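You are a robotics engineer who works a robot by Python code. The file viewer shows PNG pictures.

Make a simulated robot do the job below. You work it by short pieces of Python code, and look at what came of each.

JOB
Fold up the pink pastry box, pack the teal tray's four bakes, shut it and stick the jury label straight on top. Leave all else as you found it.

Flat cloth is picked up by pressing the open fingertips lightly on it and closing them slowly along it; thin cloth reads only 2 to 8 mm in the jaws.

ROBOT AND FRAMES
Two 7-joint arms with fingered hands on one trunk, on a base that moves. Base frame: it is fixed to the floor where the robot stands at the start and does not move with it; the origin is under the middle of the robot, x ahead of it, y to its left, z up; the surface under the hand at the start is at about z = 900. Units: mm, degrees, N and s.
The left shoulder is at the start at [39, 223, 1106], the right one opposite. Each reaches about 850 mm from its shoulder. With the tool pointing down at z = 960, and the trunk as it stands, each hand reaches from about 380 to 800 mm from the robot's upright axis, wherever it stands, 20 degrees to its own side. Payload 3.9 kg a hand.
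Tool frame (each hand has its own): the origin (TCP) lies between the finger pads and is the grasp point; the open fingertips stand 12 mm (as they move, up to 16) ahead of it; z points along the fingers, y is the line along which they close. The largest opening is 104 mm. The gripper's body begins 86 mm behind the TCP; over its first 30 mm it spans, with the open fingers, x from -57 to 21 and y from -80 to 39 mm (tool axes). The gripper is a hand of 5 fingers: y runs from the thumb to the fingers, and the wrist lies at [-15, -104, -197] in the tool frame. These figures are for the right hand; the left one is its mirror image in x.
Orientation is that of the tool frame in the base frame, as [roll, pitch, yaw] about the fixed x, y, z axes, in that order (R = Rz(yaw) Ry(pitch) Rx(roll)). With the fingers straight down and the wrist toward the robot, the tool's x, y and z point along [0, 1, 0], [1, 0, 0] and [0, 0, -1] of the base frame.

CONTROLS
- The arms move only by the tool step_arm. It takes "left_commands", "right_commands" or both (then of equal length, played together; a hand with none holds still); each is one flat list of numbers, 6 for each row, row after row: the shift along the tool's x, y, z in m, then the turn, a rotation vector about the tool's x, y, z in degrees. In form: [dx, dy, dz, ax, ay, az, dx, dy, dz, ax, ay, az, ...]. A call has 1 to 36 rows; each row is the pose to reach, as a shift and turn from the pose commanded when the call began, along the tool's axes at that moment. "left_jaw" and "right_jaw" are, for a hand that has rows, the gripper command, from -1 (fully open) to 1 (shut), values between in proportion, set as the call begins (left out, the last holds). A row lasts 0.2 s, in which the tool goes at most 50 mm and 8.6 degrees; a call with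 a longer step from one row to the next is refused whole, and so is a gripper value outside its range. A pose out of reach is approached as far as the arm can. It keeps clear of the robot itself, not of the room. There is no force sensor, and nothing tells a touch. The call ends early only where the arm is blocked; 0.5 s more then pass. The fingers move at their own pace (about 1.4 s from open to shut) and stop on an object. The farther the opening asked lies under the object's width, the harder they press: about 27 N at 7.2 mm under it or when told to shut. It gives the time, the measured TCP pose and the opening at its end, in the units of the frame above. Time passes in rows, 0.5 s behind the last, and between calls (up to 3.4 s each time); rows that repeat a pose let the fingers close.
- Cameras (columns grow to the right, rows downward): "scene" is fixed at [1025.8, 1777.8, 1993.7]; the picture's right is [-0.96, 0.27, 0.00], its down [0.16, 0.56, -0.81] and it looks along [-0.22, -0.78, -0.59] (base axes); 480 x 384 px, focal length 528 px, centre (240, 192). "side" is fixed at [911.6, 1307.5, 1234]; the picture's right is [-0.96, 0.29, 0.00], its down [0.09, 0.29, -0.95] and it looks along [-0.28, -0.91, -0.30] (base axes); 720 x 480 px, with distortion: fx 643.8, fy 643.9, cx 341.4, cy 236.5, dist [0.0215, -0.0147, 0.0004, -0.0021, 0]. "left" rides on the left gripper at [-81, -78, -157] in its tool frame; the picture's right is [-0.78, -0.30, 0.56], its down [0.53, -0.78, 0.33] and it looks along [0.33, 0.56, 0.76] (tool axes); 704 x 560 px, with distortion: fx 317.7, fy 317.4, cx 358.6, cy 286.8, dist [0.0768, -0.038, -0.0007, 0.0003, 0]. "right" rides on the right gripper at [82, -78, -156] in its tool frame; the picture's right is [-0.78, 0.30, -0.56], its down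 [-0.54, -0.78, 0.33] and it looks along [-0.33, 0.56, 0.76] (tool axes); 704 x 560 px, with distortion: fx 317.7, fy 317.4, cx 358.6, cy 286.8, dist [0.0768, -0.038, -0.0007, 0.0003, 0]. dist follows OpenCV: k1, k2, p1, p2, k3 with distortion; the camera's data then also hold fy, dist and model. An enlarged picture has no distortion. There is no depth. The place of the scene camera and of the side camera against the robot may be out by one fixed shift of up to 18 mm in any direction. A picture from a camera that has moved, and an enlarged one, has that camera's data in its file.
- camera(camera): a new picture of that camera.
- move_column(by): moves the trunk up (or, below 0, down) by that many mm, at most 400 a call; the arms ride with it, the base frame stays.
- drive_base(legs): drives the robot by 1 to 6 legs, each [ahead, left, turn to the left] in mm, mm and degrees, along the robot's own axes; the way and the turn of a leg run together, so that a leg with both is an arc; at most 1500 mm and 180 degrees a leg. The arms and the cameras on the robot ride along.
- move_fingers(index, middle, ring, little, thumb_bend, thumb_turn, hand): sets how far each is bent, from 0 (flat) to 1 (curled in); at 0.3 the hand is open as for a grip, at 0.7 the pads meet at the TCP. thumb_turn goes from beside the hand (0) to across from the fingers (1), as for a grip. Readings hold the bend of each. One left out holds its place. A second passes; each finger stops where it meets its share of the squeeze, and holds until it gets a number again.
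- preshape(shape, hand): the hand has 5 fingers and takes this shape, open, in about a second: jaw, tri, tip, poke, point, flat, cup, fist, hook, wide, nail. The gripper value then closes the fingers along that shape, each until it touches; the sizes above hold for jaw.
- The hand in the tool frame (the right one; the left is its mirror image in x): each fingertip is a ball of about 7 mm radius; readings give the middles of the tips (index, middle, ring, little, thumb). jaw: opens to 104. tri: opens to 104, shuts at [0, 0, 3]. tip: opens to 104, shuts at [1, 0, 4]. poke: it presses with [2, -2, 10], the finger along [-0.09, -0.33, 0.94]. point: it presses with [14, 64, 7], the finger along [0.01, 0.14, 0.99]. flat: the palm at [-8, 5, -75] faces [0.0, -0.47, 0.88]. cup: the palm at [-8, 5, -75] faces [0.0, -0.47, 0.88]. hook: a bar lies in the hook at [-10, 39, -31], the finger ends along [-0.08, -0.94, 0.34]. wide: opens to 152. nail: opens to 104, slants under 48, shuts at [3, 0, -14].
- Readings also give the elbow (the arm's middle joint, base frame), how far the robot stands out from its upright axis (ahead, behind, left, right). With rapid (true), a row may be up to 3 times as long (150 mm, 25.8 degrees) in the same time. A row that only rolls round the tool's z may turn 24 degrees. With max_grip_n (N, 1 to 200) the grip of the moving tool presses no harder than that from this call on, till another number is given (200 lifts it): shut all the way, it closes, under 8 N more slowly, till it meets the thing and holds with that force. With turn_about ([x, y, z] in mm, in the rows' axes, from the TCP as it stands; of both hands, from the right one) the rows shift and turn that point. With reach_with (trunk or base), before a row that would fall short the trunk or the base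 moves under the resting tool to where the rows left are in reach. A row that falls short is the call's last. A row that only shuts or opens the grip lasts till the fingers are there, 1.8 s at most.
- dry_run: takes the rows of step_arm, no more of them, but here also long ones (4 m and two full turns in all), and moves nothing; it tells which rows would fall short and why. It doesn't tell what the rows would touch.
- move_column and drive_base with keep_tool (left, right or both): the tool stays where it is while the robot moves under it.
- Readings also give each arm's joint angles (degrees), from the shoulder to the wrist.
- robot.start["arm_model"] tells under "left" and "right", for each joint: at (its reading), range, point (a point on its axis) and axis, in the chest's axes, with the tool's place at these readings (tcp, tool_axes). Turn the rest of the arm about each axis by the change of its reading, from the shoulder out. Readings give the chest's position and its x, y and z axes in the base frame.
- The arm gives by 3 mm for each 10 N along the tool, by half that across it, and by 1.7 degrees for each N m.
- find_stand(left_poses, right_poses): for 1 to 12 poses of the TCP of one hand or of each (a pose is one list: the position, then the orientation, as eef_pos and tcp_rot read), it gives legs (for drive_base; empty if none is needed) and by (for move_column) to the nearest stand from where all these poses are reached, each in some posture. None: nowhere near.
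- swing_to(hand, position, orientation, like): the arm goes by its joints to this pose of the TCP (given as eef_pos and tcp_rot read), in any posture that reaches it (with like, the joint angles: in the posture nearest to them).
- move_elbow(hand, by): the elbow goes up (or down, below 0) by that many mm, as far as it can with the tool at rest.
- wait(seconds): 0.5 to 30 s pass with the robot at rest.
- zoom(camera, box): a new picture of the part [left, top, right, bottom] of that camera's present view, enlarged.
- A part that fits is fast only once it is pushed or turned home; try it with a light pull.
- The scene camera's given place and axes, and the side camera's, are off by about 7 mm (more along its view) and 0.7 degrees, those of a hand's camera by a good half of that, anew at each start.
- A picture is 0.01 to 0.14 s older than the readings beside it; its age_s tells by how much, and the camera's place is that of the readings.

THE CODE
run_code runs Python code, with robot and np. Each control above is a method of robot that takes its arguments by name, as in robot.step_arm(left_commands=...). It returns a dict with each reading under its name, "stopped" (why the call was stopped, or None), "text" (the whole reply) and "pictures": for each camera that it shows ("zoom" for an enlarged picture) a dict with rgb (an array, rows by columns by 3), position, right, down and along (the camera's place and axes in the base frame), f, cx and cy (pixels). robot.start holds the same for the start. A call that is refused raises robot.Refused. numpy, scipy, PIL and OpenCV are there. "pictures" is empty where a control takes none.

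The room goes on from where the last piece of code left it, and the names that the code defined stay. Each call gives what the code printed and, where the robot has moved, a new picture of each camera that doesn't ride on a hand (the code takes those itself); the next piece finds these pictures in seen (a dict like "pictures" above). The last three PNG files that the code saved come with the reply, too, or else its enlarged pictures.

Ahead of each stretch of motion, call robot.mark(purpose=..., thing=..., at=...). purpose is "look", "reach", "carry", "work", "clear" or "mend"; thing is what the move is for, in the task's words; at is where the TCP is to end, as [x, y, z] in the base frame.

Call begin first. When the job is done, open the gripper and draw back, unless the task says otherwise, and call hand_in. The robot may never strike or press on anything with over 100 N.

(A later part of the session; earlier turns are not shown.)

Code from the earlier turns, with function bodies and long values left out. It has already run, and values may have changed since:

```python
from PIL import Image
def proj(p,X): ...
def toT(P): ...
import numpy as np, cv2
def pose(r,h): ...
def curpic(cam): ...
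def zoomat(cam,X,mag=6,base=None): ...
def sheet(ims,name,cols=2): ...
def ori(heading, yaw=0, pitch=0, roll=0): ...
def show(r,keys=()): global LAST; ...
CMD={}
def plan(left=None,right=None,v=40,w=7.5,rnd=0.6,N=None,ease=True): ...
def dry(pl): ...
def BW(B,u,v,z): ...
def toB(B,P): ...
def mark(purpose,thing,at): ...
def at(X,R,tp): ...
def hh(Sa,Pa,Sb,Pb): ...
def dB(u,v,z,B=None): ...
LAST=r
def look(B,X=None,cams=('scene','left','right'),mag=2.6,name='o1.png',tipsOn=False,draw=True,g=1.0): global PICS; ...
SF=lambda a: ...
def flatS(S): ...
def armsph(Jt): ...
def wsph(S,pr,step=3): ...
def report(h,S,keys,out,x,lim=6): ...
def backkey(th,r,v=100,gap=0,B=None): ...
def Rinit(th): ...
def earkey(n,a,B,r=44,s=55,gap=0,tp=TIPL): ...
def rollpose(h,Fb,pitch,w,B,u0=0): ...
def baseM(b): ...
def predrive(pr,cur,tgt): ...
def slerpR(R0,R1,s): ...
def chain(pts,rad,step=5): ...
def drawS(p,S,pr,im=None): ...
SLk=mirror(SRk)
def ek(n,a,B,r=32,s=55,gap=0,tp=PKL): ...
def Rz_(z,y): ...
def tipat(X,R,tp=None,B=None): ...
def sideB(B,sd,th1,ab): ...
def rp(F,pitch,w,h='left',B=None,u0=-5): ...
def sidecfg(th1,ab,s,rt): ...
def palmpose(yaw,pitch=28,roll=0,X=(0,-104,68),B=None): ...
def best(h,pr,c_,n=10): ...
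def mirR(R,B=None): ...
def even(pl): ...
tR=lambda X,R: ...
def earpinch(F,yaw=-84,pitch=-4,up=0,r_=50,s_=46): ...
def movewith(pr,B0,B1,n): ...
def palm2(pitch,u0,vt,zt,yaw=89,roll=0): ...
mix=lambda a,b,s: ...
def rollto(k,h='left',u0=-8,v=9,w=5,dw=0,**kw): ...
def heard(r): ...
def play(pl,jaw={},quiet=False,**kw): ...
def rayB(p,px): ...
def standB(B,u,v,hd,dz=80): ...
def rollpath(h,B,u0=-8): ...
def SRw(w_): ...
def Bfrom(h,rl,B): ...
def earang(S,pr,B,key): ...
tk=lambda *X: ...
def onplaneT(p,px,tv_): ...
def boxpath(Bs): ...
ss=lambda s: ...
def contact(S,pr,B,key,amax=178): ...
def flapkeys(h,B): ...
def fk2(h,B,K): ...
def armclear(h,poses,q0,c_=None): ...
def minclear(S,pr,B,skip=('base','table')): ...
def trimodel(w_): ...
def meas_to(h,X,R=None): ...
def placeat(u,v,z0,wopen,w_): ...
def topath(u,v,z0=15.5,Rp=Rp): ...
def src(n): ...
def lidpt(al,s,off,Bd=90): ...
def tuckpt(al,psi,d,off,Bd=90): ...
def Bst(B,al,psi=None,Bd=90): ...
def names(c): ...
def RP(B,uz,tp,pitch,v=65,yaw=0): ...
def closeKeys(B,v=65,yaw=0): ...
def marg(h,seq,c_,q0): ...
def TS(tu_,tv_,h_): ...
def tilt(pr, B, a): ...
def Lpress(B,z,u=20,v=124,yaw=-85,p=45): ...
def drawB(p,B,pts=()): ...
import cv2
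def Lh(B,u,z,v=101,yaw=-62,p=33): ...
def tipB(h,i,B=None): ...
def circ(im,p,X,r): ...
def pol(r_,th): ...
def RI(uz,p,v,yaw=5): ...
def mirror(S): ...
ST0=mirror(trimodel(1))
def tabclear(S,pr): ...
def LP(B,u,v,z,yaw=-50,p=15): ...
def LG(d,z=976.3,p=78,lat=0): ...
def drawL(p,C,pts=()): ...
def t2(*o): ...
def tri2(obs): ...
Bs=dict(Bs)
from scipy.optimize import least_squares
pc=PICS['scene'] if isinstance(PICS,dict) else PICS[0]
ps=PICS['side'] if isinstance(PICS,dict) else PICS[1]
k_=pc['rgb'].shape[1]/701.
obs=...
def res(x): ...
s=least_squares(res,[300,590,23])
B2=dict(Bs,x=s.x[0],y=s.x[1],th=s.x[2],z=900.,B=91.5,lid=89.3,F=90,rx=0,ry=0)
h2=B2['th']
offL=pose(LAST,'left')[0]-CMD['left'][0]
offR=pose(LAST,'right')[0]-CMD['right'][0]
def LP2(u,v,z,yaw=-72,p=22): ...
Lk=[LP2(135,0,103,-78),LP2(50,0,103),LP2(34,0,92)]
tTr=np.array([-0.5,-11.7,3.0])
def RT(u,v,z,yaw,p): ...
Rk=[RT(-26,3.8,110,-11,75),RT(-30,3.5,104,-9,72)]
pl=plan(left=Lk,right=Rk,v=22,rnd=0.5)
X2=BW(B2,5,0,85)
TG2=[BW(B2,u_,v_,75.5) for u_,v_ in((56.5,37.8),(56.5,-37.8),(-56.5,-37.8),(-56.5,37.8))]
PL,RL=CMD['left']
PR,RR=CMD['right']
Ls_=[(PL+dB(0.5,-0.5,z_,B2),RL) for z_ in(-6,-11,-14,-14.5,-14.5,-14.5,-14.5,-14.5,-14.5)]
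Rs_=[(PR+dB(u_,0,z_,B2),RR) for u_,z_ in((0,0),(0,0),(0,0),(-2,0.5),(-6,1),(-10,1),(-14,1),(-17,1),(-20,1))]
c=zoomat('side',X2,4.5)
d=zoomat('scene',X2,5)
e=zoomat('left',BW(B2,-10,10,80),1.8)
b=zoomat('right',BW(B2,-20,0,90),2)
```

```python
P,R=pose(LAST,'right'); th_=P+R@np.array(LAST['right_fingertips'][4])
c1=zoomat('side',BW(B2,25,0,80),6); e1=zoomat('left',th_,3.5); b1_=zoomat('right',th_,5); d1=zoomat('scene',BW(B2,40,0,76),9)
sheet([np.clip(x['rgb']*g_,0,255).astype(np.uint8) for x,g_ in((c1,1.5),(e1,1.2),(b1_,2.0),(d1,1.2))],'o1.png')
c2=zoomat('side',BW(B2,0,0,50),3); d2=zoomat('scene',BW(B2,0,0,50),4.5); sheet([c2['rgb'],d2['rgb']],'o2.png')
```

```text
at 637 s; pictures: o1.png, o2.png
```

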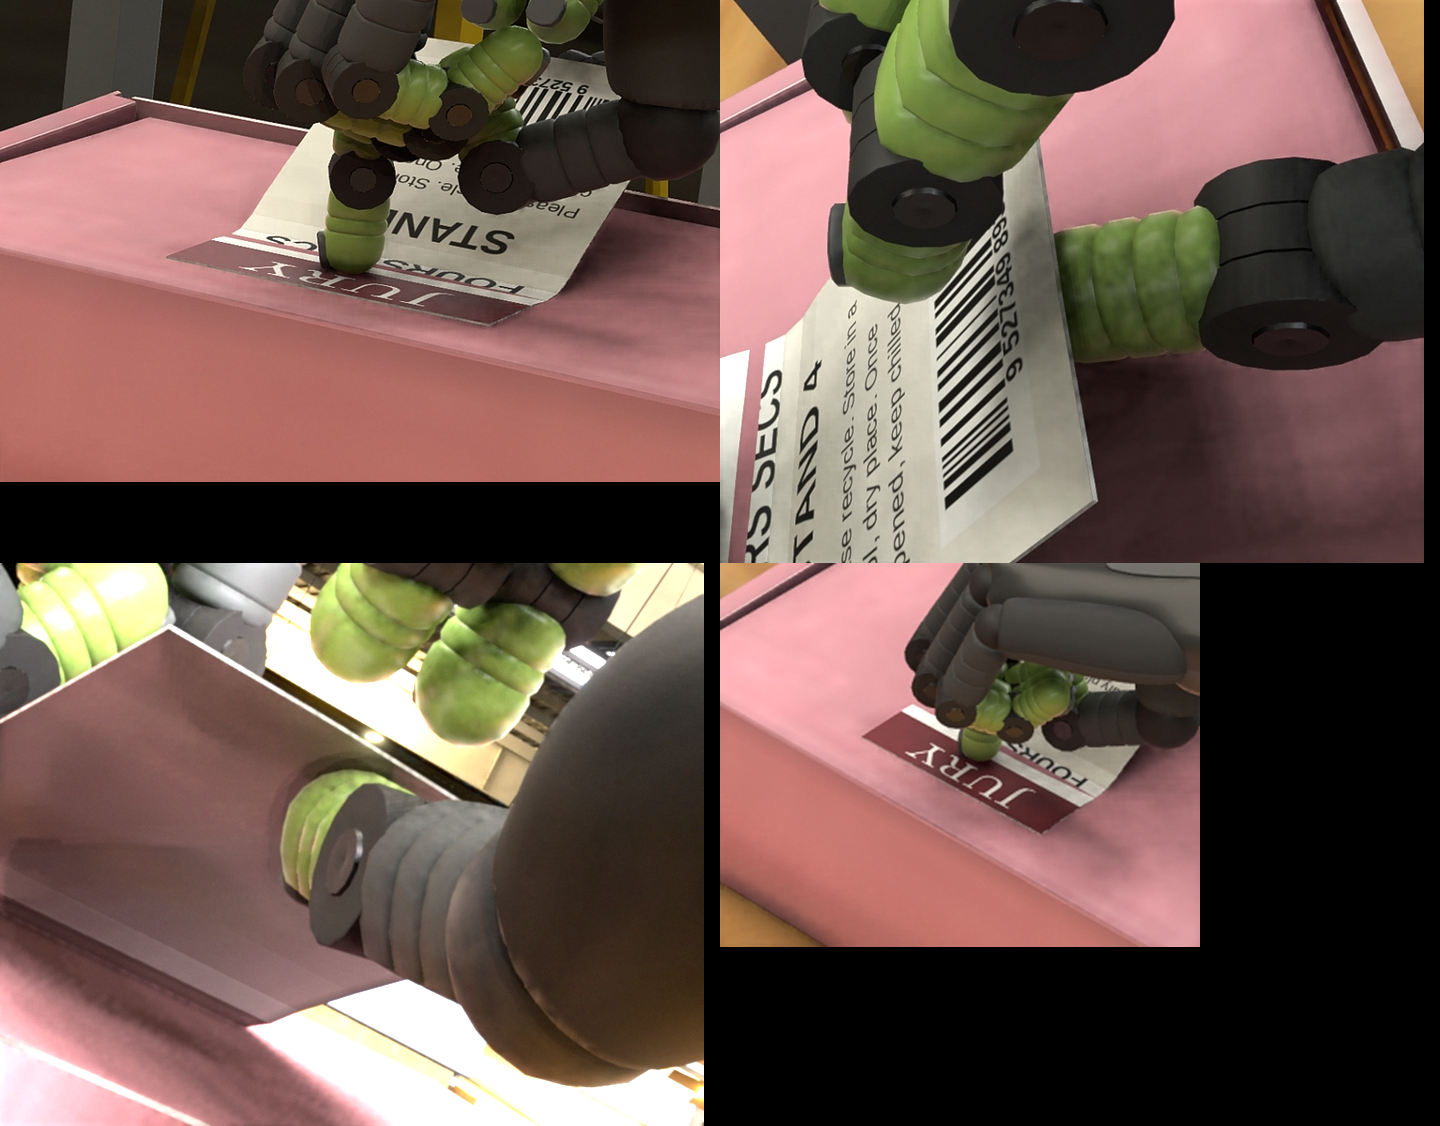

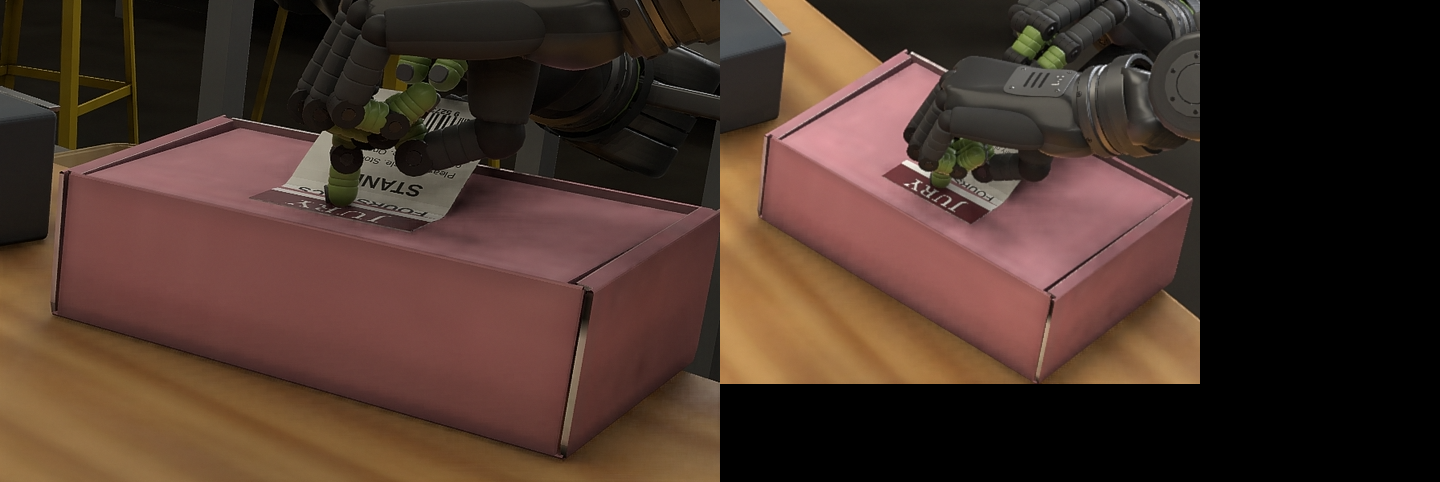

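```python
import inspect
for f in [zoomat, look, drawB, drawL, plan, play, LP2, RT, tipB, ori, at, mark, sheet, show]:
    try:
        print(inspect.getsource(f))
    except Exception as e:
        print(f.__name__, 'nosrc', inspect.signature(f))
print(B2, X2, TG2)
show(LAST) if True else None
```

```text
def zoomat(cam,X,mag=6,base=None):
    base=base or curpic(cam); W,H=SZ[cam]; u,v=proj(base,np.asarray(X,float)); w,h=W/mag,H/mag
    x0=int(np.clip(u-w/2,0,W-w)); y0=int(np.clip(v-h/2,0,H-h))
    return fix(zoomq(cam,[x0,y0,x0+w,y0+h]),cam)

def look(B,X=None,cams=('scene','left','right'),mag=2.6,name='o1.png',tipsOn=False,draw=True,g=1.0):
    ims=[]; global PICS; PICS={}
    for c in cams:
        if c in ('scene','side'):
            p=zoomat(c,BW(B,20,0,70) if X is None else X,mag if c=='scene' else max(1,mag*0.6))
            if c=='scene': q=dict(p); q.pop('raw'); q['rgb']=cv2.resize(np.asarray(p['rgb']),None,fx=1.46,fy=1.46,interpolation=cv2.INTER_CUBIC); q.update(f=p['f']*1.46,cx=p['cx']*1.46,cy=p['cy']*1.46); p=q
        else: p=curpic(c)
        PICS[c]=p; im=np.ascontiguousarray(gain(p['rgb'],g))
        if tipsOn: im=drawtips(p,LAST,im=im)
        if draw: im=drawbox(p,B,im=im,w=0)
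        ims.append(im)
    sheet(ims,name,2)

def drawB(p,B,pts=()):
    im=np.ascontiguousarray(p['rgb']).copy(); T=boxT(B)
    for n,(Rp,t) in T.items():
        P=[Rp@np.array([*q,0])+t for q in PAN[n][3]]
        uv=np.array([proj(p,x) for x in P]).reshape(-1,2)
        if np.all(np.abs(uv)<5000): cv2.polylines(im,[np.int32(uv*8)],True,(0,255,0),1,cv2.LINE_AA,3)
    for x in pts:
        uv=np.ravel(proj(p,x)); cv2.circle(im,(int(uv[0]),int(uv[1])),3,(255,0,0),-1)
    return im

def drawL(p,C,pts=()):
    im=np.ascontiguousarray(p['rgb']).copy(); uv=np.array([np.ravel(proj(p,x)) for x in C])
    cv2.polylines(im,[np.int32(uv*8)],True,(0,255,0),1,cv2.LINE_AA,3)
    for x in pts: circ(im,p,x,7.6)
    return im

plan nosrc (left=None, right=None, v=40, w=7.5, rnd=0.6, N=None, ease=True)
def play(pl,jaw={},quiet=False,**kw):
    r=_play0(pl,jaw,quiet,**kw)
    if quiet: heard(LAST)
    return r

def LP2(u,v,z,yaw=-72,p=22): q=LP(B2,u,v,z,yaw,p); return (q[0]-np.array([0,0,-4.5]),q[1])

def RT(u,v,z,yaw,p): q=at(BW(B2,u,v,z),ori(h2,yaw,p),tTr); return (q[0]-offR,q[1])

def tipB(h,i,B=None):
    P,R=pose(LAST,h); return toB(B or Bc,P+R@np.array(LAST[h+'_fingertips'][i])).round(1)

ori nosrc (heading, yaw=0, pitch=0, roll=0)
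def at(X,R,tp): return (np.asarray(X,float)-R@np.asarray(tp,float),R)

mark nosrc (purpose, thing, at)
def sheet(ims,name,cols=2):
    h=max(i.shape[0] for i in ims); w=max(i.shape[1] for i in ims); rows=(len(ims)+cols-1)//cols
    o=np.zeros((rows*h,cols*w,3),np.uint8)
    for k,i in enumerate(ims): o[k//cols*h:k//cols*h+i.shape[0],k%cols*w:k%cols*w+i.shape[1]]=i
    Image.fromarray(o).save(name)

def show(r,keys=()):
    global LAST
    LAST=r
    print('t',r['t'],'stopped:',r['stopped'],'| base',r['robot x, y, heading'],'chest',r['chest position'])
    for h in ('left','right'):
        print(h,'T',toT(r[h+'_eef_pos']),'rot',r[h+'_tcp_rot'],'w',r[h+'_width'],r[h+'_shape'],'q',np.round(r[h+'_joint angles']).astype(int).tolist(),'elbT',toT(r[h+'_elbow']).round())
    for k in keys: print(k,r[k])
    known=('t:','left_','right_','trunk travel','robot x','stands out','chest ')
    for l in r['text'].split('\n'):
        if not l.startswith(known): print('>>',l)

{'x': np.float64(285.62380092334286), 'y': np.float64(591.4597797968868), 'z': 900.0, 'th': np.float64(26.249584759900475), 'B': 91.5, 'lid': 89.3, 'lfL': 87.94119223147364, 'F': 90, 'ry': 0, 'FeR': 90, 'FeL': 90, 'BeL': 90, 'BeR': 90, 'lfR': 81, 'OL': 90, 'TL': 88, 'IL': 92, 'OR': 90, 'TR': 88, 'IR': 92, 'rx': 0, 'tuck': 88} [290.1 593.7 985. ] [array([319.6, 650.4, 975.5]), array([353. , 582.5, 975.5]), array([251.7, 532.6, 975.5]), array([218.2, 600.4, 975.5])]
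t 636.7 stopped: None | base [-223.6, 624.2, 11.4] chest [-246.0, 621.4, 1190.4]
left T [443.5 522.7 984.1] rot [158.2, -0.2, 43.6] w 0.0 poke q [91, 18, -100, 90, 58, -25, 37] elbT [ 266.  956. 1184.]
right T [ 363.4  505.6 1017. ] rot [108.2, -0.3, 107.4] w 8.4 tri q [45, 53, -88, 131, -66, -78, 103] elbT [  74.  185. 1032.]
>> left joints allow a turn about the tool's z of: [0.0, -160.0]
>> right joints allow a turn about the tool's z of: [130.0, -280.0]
at 637 s; pictures: none, as the robot has not moved
```

```python
Xt=BW(B2,-30,3,92)
ims=[]
for cam,m in (('side',6),('scene',6),('left',3),('right',2.5)):
    p=zoomat(cam,Xt,m); PICS[cam]=p
    im=np.ascontiguousarray(p['rgb'])
    if cam=='scene': im=cv2.resize(im,None,fx=1.46,fy=1.46,interpolation=cv2.INTER_CUBIC)
    ims.append(im)
sheet(ims,'o1.png',2)
sheet([curpic('left')['rgb'],curpic('right')['rgb'],curpic('side')['rgb']],'o2.png',2)
print([tipB('right',i,B2) for i in range(5)], tipB('left',0,B2))
```

```text
[array([-39.5,  11.4, 125.8]), array([-41.7,  -5. , 127. ]), array([-104.8,  -11.9,  126.6]), array([-114.5,  -22.4,  127.3]), array([-49.9,   5.4, 102.6])] [32.9  2.3 81.4]
at 637 s; pictures: o1.png, o2.png
```

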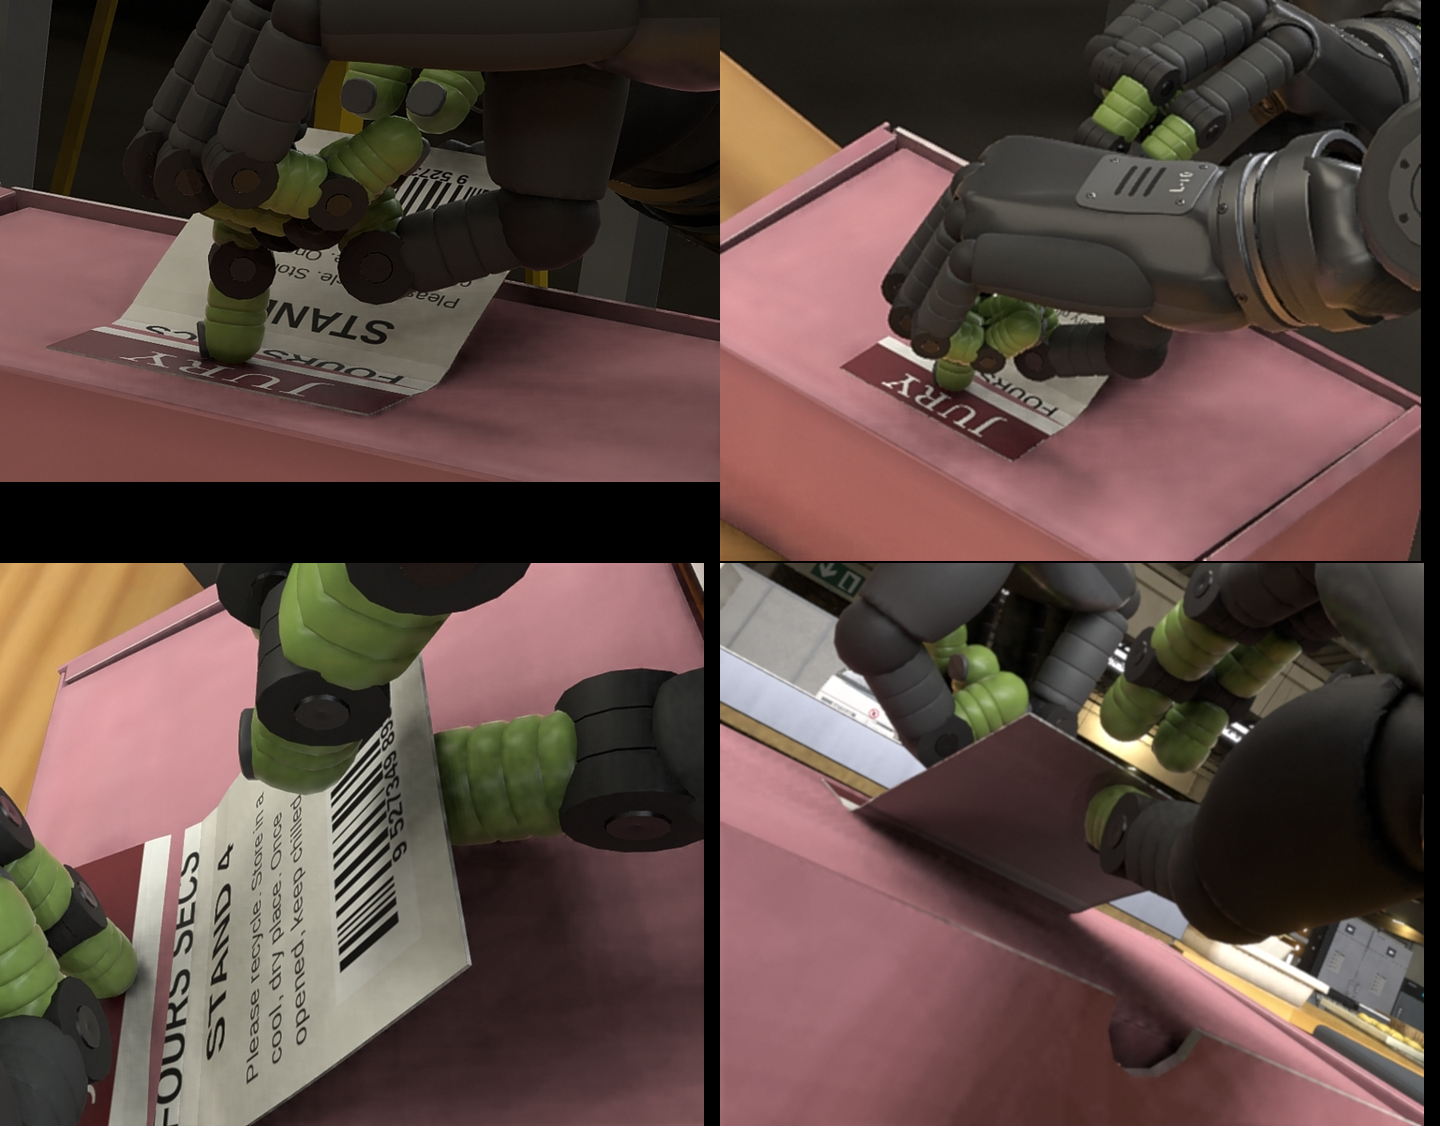

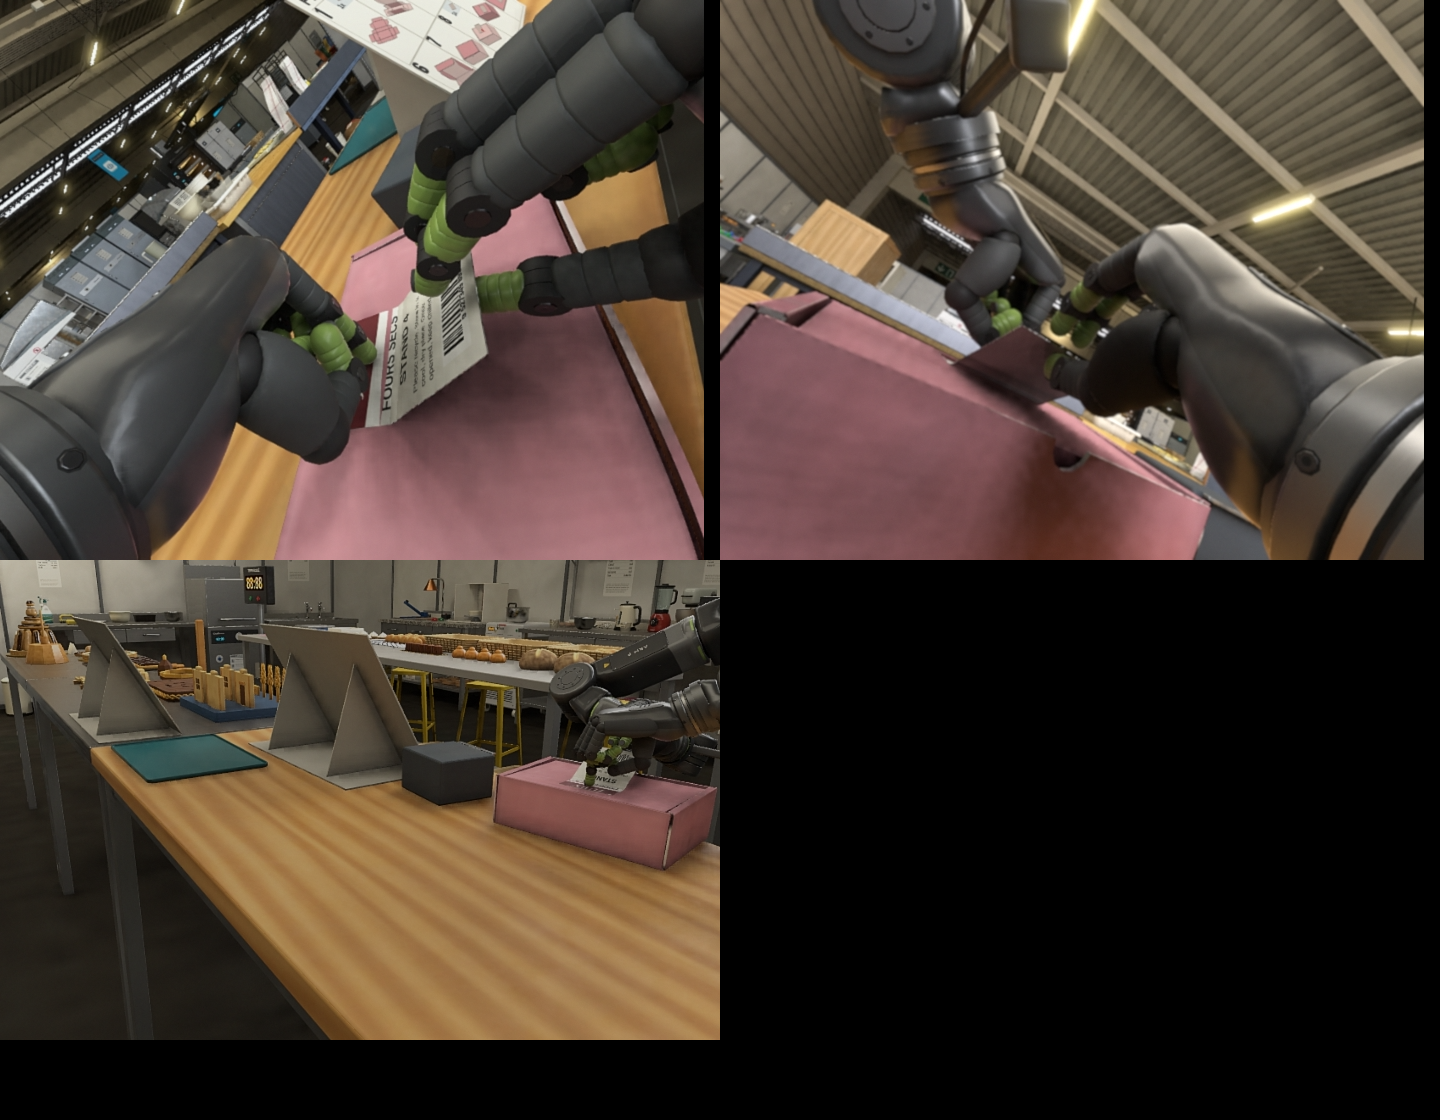

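```python
B2s=dict(B2); d=dB(-6,0,0,B2); B2s['x']+=d[0]; B2s['y']+=d[1]
ims=[]
for cam,m in (('side',2.6),('scene',4)):
    p=zoomat(cam,BW(B2,0,0,50),m); PICS[cam]=p
    ims.append(np.ascontiguousarray(p['rgb']))
    print(cam,p['rgb'].shape)
for cam in ('left','right'):
    PICS[cam]=curpic(cam)
Image.fromarray(cv2.resize(drawB(PICS['side'],B2s),None,fx=2,fy=2,interpolation=cv2.INTER_CUBIC)).save('o1.png')
Image.fromarray(cv2.resize(drawB(PICS['scene'],B2s),None,fx=2.5,fy=2.5,interpolation=cv2.INTER_CUBIC)).save('o2.png')
sheet([drawB(PICS['left'],B2s),drawB(PICS['right'],B2s)],'o3.png',2)
print(CMD['left'][0]-pose(LAST,'left')[0], CMD['right'][0]-pose(LAST,'right')[0], offR)
print({k:v for k,v in LAST.items() if 'bend' in k or 'finger' in k})
```

```text
side (482, 720, 3)
scene (384, 480, 3)
[ 2.8 -0.5  1.1] [-1.5 -0.   1. ] [ 1.  -1.2 -0.9]
{'left_bend': [0.71, 0.93, 0.95, 0.96, 1.0, 1.0], 'left_fingertips': [[-1.0, -0.6, 2.7], [9.2, -3.6, -47.8], [25.6, -6.3, -54.7], [36.6, -9.4, -62.7], [-6.3, -4.9, -41.5]], 'right_bend': [0.66, 0.66, 0.95, 0.96, 0.66, 1.0], 'right_fingertips': [[8.0, 10.7, 4.4], [-8.6, 12.0, 4.4], [-25.1, -7.4, -53.8], [-37.0, -9.2, -61.5], [0.3, -14.2, 2.8]]}
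at 637 s; pictures: o1.png, o2.png, o3.png
```

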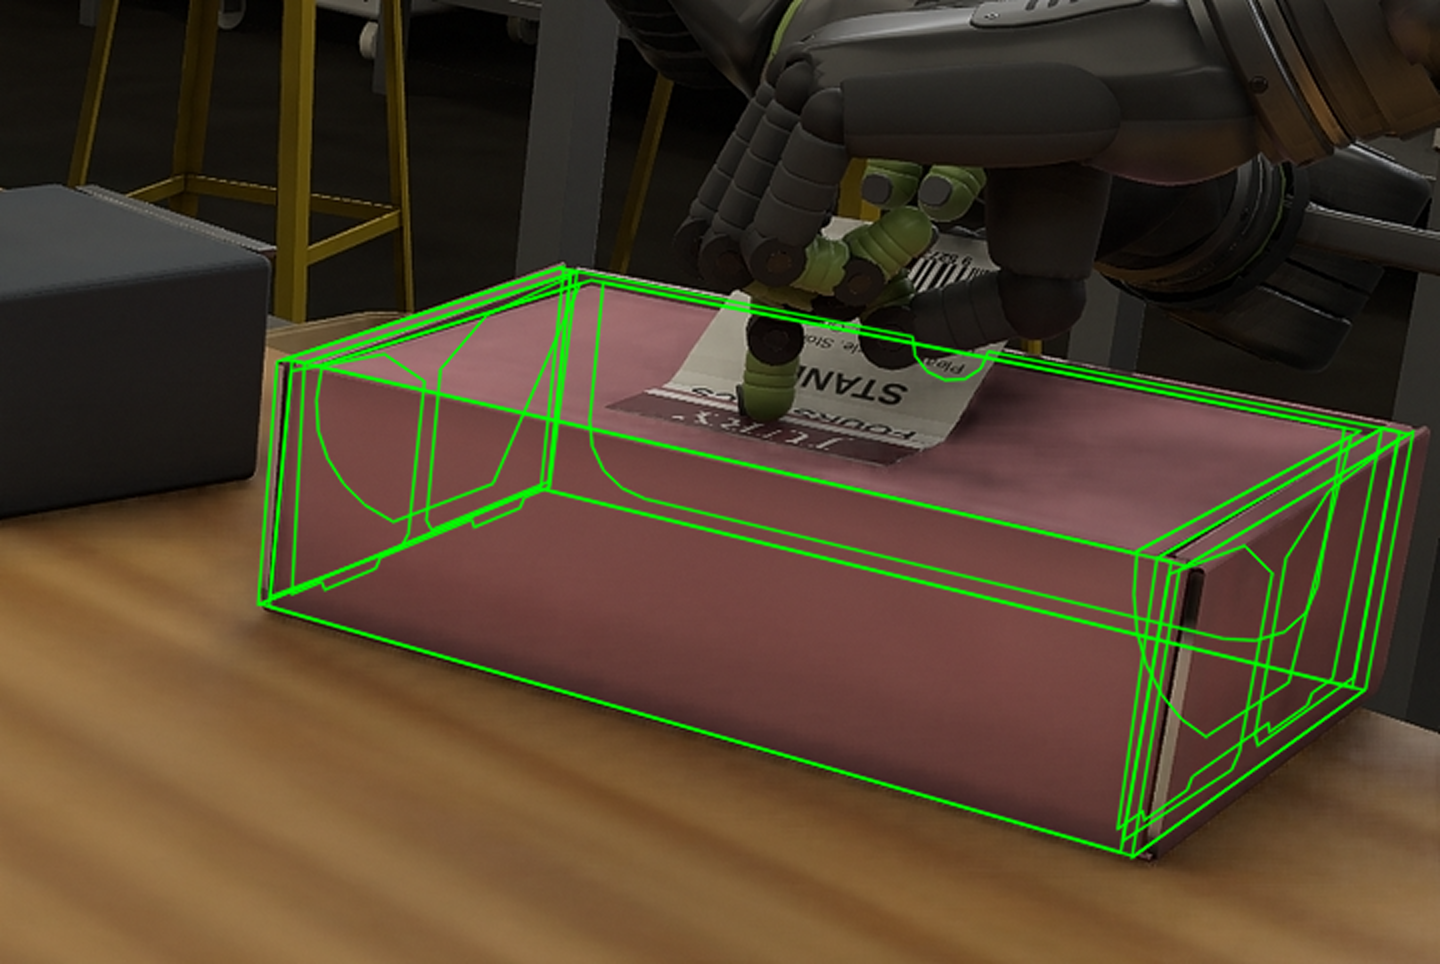

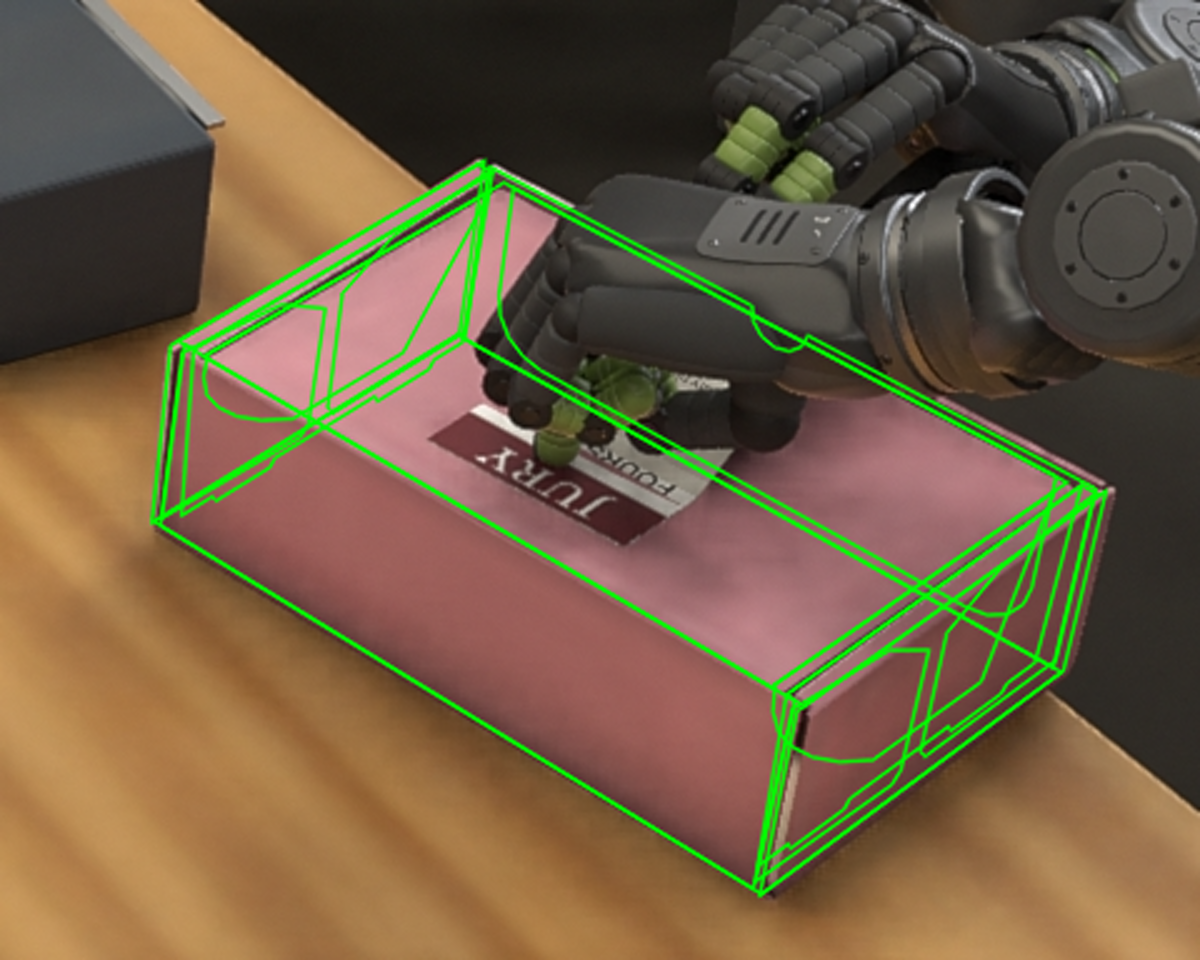

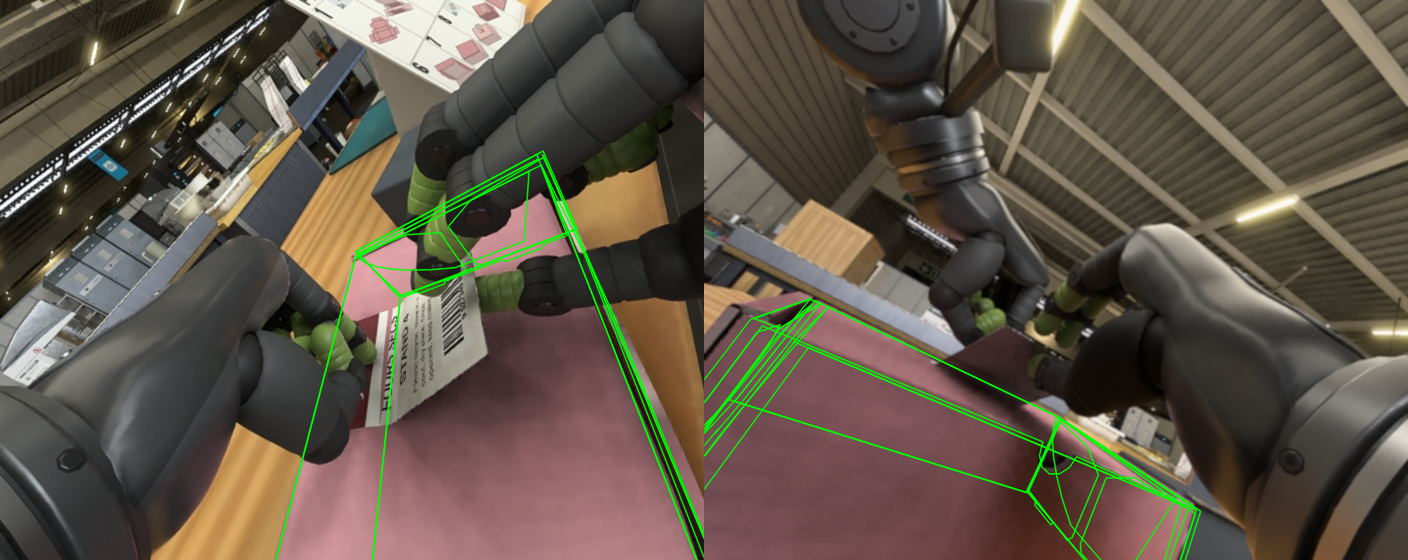

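```python
L0=CMD['left']; R0=CMD['right']
Ld=lambda dz:(L0[0]+np.array([0,0,dz]),L0[1])
Lrows=[Ld(-2),Ld(-4)]+[Ld(-4)]*9
Rrows=[R0,R0]+[(R0[0]+dB(-2.0*k,0,-0.25*k,B2),R0[1]) for k in range(1,10)]
pl={'left':Lrows,'right':Rrows}
d=dry(pl); print(d['text'][:300])
before={c:zoomat(c,Xt,m) for c,m in (('side',6),('left',3))}
if 'every row' in d['text']:
    mark('mend','slide the thumb out from under the jury label',Rrows[-1][0])
    play(pl)
    print([tipB('right',i,B2) for i in (0,4)], tipB('left',0,B2))
    print(CMD['left'][0]-pose(LAST,'left')[0], CMD['right'][0]-pose(LAST,'right')[0], LAST['left_fingertips'][0], LAST['right_fingertips'][4])
    ims=[]
    for cam,m in (('side',6),('scene',6),('left',3),('right',2.5)):
        p=zoomat(cam,Xt,m); PICS[cam]=p
        im=np.ascontiguousarray(p['rgb'])
        if cam=='scene': im=cv2.resize(im,None,fx=1.46,fy=1.46,interpolation=cv2.INTER_CUBIC)
        ims.append(im)
    sheet(ims,'o1.png',2)
```

```text
DRY every row is in reach
left fingertips at the last pose, as now bent (base frame): [[315.0, 606.0, 973.0], [308.0, 630.0, 1018.0], [315.0, 645.0, 1025.0], [321.0, 656.0, 1031.0], [298.0, 618.0, 1013.0]]
right fingertips at the last pose, as now bent (base frame): [[227.0, 576.0, 1024.0], [233.0, 560.0, 1025.0], [179.0, 526.0, 1025.0], [175.0, 512.0, 1026.0], [221.0, 567.0, 1002.0]]
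every row is in reach
left fingertips at the last pose, as now bent (base frame): [[315.0, 606.0, 973.0], [308.0, 630.0, 1018.0], [315.0, 645.0, 1025.0], [321.0, 656.0, 1031.0], [298.0, 618.0, 1013.0]]
right fingertips at the last pose, as now bent (base frame): [[227.0, 576.0, 1024.0], [233.0, 560.
t 640.3 stopped: None | base [-223.6, 624.2, 11.4] chest [-246.5, 620.8, 1191.2]
left T [445.  520.  984.8] rot [157.6, -0.4, 43.8] w 0.0 poke q [91, 18, -100, 90, 57, -24, 37] elbT [ 266.  954. 1184.]
right T [ 344.5  502.5 1014.6] rot [108.3, -0.3, 107.5] w 6.9 tri q [44, 54, -90, 133, -68, -80, 102] elbT [  67.  181. 1034.]
>> left joints allow a turn about the tool's z of: [0.0, -160.0]
>> right joints allow a turn about the tool's z of: [130.0, -280.0]
left rows 11 meas-cmd T [-1.1 -1.6  3.6] ang 0.72
right rows 11 meas-cmd T [ 0.1  0.7 -1.1] ang 0.49
[array([-58.6,  12.7, 123.4]), array([-68.1,   5.2, 102.8])] [30.6  0.7 81.8]
[ 0.7  1.8 -3.6] [ 0.  -0.7  1.1] [-3.6, -2.8, 2.1] [-1.0, -11.4, 3.1]
at 641 s; pictures: scene, side, o1.png
```

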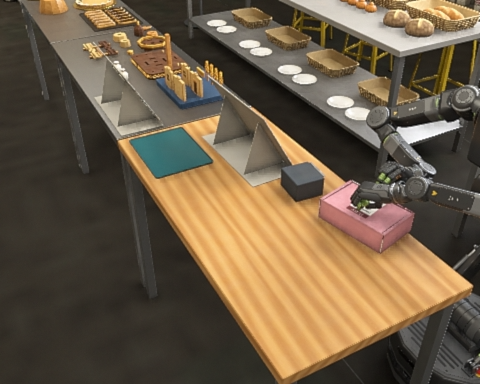

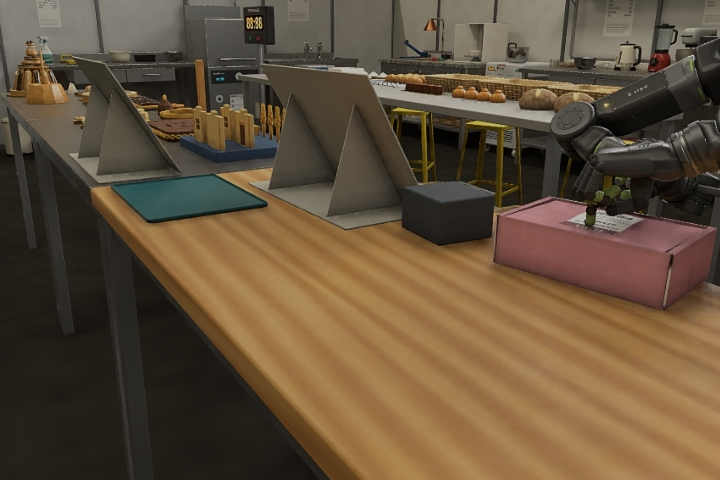

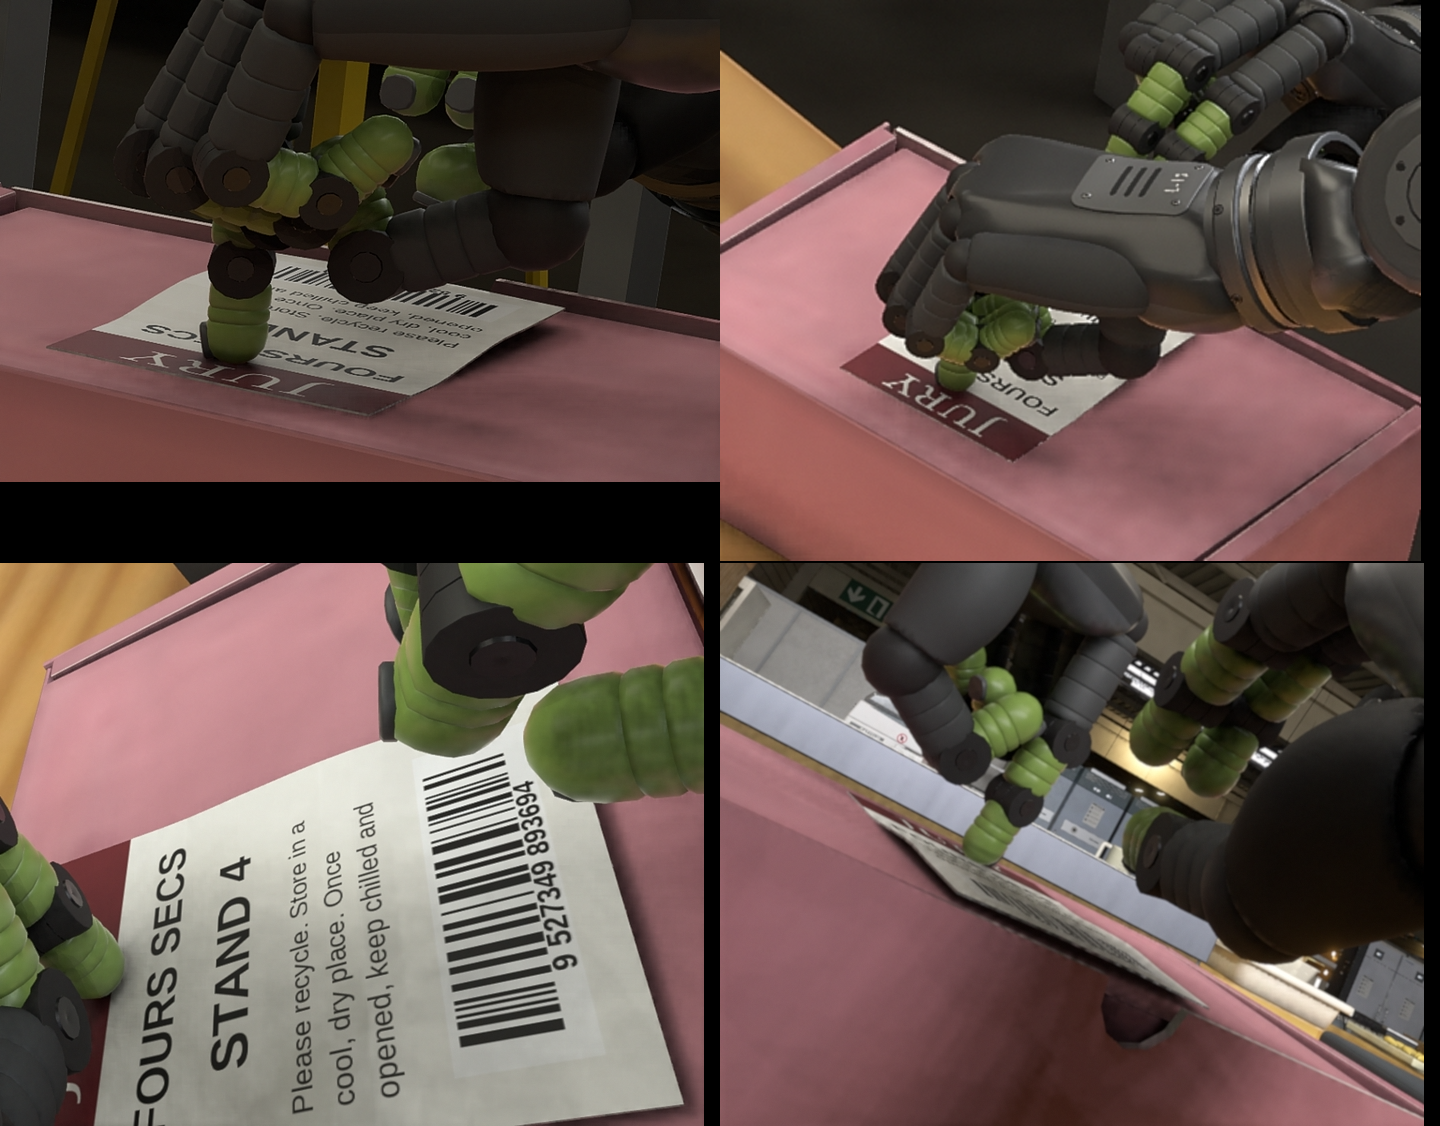

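```python
PICS['side']=zoomat('side',BW(B2,0,0,50),2.6); PICS['scene']=zoomat('scene',BW(B2,0,0,50),4.5)
PICS['left']=curpic('left'); PICS['right']=curpic('right')
Image.fromarray(cv2.resize(np.ascontiguousarray(PICS['side']['rgb']),None,fx=2,fy=2,interpolation=cv2.INTER_CUBIC)).save('o1.png')
Image.fromarray(cv2.resize(np.ascontiguousarray(PICS['scene']['rgb']),None,fx=3,fy=3,interpolation=cv2.INTER_CUBIC)).save('o2.png')
Image.fromarray(cv2.resize(np.ascontiguousarray(PICS['left']['rgb']),None,fx=2,fy=2,interpolation=cv2.INTER_CUBIC)).save('o3.png')
```

```text
at 641 s; pictures: o1.png, o2.png, o3.png
```

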